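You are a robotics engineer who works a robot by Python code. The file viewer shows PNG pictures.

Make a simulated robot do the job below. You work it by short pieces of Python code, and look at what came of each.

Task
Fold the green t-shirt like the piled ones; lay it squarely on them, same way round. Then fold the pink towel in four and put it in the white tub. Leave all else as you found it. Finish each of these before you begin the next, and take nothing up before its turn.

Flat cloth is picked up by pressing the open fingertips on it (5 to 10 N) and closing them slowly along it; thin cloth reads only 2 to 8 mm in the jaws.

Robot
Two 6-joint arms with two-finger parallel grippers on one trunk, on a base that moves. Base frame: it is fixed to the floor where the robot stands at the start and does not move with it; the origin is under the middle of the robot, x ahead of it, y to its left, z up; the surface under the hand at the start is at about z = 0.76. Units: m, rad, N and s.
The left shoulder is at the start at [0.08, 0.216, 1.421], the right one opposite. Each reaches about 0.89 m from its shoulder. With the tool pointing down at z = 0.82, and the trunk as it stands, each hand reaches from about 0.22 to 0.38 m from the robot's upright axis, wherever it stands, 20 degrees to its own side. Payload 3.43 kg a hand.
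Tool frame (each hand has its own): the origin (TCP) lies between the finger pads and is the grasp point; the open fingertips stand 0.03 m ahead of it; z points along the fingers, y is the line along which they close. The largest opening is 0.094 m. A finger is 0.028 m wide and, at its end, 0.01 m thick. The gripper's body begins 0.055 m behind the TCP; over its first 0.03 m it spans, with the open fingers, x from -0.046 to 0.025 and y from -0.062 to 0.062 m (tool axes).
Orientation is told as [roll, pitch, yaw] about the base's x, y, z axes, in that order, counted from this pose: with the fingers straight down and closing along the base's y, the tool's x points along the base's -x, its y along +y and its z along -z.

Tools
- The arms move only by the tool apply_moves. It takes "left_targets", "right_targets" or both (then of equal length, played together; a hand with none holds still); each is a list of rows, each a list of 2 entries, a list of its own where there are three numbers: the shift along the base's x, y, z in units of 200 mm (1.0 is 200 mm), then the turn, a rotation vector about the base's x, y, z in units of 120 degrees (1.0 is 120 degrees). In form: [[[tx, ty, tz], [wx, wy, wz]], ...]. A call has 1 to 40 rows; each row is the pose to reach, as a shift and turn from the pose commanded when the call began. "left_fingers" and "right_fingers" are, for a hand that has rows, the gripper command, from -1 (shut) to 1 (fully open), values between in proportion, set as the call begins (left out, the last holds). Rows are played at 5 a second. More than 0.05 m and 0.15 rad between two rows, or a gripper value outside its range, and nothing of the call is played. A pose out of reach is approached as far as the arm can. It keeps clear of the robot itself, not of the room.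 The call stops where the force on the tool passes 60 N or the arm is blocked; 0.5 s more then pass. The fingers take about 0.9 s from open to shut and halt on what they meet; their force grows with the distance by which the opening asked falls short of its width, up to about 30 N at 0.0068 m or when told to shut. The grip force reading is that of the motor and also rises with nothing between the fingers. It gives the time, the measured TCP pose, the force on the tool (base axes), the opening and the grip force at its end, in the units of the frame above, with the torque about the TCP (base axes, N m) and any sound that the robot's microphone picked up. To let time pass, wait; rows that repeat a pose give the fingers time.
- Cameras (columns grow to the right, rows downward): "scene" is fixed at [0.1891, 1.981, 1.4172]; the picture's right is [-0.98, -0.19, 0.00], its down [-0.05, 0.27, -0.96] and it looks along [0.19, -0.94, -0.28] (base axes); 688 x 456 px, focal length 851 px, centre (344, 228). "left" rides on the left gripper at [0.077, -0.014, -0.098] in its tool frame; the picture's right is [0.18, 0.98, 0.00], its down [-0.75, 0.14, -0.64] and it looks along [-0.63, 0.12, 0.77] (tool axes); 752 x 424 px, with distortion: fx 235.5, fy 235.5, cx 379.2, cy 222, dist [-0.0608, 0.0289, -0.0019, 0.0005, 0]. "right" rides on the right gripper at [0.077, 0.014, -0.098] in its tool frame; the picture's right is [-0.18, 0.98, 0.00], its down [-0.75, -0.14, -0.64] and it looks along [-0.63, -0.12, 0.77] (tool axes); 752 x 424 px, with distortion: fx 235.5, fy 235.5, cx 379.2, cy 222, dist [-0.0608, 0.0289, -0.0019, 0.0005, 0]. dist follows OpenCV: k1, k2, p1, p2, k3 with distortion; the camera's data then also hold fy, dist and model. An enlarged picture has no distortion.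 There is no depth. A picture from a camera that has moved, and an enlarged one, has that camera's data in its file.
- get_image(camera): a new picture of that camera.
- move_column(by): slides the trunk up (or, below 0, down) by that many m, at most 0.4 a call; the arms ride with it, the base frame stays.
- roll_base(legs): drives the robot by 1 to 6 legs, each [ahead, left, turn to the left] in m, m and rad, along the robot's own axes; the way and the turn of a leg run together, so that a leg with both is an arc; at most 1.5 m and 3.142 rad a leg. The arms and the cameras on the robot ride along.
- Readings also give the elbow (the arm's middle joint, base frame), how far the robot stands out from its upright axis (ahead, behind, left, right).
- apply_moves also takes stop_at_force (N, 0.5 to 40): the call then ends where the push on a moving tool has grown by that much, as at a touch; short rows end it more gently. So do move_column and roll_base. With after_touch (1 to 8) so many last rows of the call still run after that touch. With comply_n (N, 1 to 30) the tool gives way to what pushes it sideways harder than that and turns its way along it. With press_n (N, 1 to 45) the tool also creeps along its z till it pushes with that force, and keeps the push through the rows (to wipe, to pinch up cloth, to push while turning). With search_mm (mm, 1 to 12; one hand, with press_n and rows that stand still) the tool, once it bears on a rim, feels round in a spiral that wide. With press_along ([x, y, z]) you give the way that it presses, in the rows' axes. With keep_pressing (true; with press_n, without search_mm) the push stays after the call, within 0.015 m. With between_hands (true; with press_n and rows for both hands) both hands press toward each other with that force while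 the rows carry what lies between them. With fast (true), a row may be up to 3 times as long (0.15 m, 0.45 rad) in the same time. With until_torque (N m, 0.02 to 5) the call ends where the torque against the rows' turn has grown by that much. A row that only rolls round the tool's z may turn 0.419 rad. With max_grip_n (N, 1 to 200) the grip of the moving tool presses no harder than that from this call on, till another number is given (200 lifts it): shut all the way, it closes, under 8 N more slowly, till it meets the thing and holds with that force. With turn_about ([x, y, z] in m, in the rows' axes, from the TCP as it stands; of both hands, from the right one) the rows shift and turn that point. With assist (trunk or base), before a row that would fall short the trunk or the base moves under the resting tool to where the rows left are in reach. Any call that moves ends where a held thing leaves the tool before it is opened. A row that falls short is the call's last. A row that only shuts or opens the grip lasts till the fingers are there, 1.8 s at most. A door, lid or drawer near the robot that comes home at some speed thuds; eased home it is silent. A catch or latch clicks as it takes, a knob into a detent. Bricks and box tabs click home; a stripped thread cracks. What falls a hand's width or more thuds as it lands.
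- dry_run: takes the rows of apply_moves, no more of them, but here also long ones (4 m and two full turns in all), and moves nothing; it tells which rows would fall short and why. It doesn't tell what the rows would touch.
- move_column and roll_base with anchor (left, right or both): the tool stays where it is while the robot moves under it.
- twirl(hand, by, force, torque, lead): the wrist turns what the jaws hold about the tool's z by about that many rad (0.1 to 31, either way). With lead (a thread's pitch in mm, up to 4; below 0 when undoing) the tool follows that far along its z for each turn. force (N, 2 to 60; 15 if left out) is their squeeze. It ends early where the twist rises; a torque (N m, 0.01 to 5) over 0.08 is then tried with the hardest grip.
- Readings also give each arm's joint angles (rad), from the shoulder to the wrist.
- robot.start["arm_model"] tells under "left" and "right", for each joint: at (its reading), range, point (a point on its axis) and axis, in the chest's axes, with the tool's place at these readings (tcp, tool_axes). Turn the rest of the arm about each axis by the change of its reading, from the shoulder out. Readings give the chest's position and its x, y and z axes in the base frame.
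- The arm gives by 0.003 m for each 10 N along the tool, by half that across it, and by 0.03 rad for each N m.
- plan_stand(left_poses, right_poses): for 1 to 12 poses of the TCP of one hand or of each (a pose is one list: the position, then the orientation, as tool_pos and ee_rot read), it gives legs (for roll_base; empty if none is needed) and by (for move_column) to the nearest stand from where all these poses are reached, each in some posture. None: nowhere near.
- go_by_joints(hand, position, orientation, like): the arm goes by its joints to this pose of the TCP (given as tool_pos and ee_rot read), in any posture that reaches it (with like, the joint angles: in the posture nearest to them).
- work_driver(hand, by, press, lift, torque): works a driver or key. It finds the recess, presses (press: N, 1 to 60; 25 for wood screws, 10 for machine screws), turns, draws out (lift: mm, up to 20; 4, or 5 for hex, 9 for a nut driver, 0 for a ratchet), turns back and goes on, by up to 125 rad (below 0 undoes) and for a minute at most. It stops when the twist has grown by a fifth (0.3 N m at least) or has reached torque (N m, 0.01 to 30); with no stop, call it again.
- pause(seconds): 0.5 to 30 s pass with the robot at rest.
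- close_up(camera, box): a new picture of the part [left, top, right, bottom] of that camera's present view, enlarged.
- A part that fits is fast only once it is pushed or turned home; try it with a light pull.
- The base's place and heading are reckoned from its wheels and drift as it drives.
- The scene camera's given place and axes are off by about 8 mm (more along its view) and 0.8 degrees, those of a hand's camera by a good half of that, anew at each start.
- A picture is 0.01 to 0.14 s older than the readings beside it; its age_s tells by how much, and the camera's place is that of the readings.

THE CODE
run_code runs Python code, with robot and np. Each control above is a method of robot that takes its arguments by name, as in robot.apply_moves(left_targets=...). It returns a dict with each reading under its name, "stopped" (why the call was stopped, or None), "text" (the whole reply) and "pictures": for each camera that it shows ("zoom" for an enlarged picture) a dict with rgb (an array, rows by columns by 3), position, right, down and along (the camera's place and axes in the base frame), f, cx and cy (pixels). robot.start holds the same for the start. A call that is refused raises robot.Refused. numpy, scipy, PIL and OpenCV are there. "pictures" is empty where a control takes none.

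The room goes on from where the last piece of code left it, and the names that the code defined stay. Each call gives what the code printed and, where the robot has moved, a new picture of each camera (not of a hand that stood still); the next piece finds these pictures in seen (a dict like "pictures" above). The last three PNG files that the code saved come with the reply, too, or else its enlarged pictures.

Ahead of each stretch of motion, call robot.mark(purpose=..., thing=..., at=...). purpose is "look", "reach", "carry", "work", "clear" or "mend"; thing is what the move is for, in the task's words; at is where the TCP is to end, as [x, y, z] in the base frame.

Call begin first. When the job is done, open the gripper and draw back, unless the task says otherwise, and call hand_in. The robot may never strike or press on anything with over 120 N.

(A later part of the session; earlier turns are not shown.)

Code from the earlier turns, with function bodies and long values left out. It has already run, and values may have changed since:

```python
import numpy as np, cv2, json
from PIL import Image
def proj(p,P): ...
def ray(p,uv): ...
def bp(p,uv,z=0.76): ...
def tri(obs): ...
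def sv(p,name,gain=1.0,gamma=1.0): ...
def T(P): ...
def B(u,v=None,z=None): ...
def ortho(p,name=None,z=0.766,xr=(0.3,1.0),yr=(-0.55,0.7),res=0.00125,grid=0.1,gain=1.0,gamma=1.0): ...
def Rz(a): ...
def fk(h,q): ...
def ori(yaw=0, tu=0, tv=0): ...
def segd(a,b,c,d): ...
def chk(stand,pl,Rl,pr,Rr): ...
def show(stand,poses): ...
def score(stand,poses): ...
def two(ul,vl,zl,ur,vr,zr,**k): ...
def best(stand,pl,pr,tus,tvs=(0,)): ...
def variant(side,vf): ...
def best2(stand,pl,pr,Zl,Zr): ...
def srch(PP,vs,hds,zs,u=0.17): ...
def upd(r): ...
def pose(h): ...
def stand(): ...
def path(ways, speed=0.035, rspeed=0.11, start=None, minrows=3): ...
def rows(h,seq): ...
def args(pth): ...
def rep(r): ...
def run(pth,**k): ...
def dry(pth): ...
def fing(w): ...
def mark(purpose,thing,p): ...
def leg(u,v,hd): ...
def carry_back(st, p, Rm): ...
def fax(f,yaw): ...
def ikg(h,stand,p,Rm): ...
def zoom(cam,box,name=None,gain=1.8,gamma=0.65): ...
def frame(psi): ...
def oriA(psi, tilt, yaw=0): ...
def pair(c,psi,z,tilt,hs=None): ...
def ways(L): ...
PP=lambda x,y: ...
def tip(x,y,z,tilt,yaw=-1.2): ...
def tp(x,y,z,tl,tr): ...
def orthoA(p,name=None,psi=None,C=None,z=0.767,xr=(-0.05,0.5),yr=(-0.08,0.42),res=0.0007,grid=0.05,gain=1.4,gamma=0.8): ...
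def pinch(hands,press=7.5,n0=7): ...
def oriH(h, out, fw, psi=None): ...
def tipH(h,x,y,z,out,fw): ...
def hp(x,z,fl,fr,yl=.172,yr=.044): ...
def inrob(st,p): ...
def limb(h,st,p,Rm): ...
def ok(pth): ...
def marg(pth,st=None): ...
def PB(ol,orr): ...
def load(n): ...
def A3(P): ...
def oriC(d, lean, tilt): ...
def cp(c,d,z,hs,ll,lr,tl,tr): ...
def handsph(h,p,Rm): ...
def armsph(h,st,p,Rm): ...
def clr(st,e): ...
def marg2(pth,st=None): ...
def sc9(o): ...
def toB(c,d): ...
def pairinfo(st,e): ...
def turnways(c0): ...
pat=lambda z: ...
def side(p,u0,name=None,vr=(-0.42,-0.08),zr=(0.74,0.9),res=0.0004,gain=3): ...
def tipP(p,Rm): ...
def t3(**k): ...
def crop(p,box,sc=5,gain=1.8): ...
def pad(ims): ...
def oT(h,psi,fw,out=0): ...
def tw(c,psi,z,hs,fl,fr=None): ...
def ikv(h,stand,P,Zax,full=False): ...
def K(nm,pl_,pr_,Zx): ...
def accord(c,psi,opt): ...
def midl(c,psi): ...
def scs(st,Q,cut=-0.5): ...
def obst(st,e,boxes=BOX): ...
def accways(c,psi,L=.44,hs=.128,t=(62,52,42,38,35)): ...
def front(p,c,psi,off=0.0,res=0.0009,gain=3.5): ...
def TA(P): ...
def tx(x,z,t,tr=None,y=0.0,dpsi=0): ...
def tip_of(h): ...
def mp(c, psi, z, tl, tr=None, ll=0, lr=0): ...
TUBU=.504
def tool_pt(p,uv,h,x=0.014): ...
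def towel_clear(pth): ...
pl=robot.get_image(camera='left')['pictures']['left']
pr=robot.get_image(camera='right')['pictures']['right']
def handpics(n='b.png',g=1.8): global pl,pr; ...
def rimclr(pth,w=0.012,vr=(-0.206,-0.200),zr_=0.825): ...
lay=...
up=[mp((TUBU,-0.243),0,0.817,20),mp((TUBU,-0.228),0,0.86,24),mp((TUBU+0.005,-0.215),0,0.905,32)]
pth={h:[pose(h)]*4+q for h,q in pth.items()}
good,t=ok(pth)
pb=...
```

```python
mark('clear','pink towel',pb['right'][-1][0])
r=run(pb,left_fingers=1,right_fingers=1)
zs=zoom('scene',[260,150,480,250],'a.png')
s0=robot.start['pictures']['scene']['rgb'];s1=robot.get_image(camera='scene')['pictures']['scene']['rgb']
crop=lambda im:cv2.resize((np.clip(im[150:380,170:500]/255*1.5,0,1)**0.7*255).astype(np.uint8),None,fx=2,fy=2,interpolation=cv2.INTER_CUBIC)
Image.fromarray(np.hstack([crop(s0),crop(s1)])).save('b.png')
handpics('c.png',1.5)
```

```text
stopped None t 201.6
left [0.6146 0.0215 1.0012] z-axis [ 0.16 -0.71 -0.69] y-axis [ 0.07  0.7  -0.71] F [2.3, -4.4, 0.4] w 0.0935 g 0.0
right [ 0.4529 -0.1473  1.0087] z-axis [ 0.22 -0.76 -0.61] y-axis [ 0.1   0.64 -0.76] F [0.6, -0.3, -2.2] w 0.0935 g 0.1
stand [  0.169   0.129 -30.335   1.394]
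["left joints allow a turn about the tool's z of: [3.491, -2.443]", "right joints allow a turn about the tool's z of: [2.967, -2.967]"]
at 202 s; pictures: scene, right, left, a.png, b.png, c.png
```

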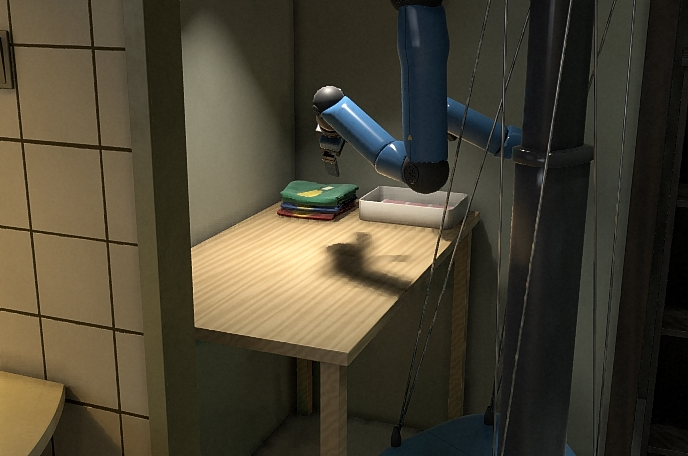

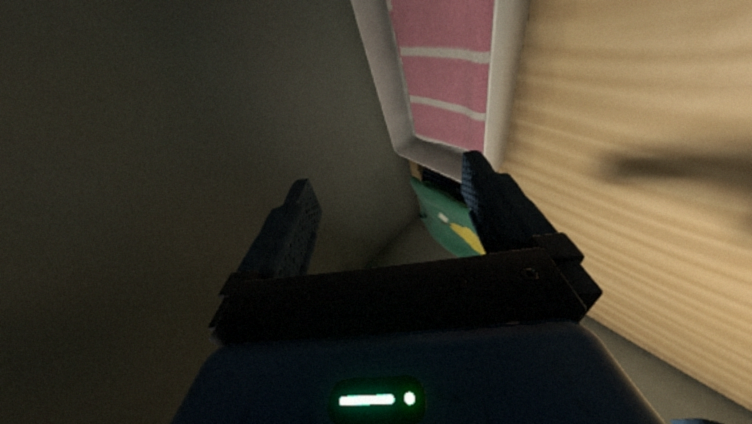

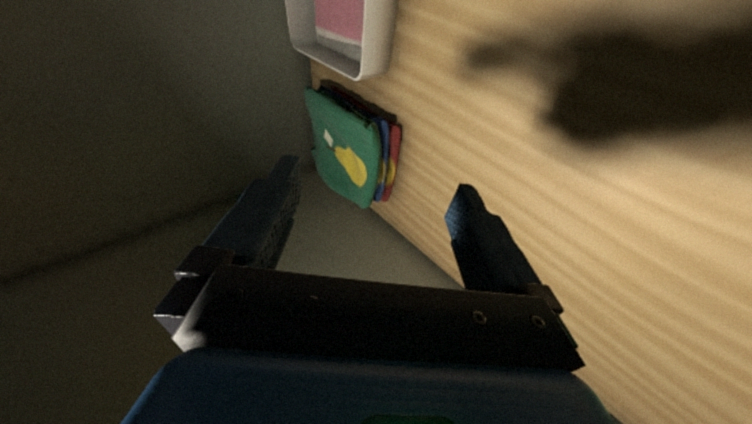

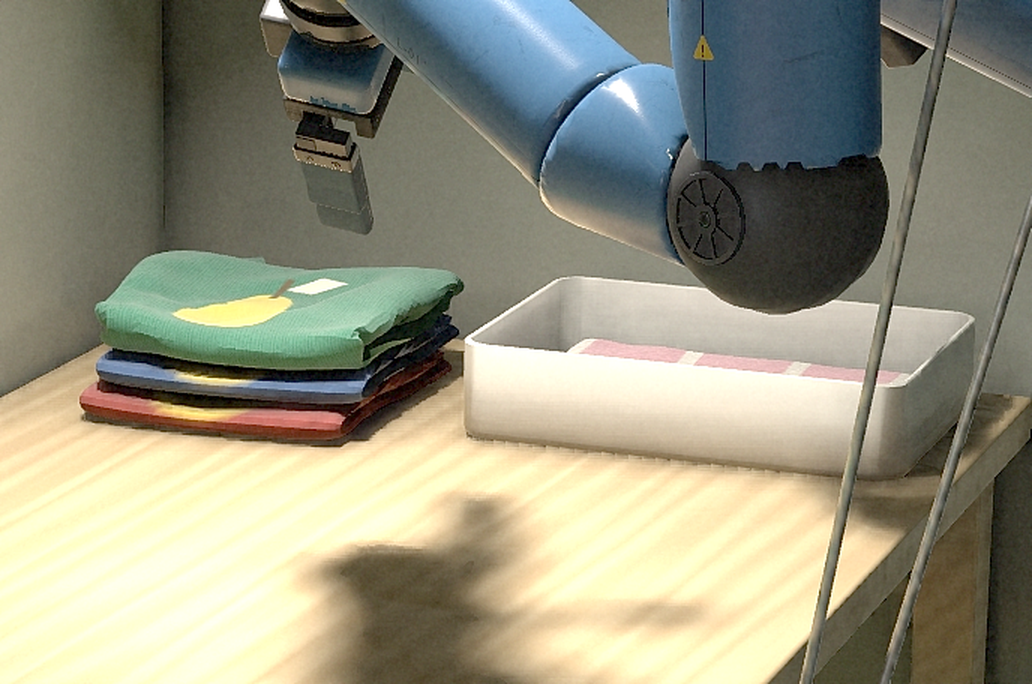

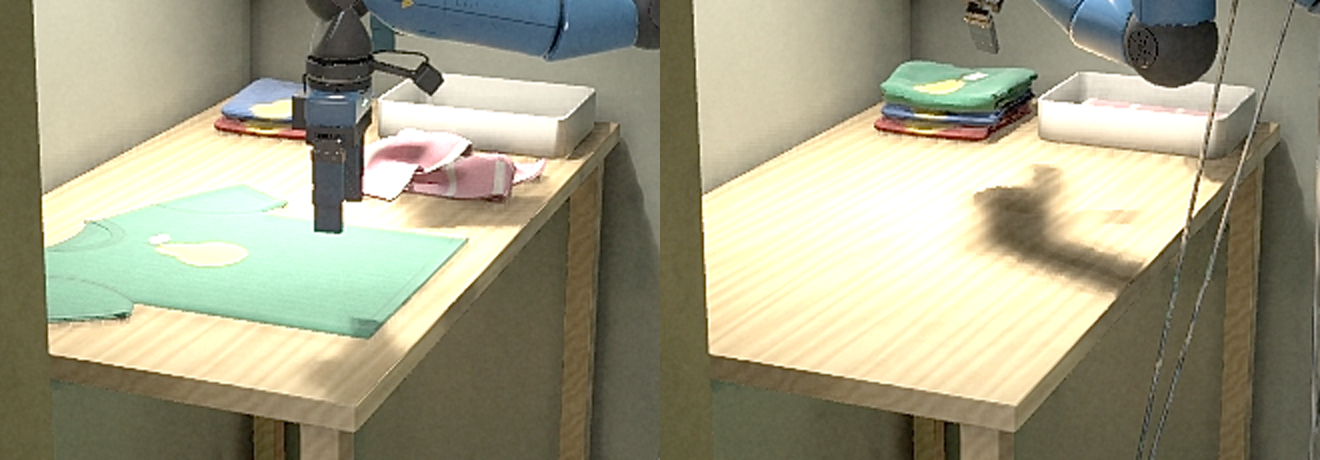

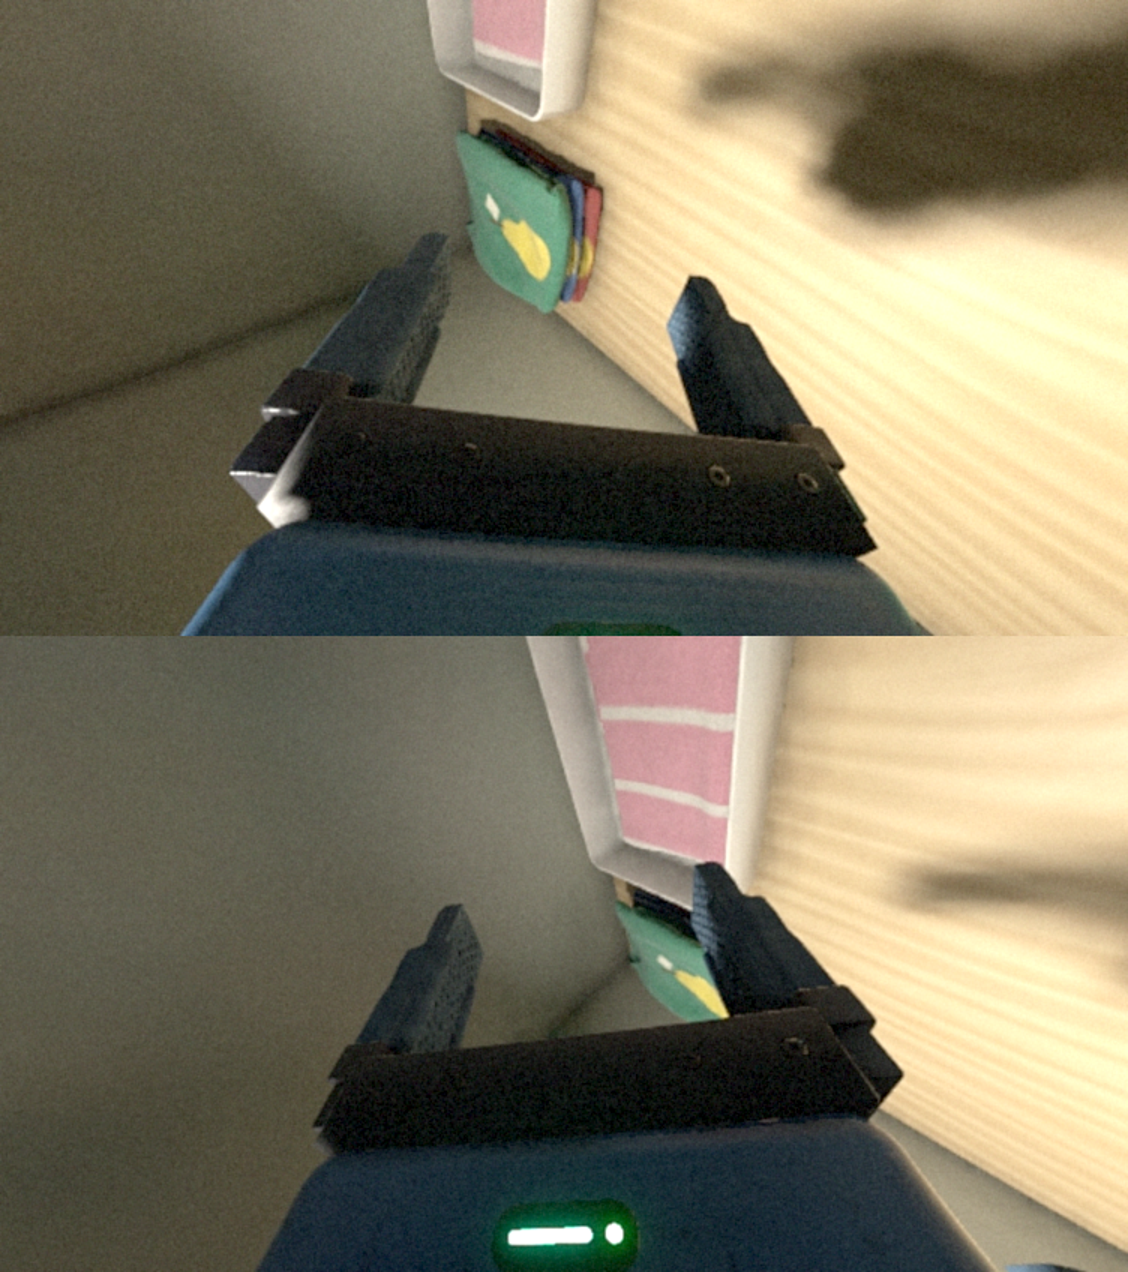

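Request:
hand_in()

```text
Handed in.
```

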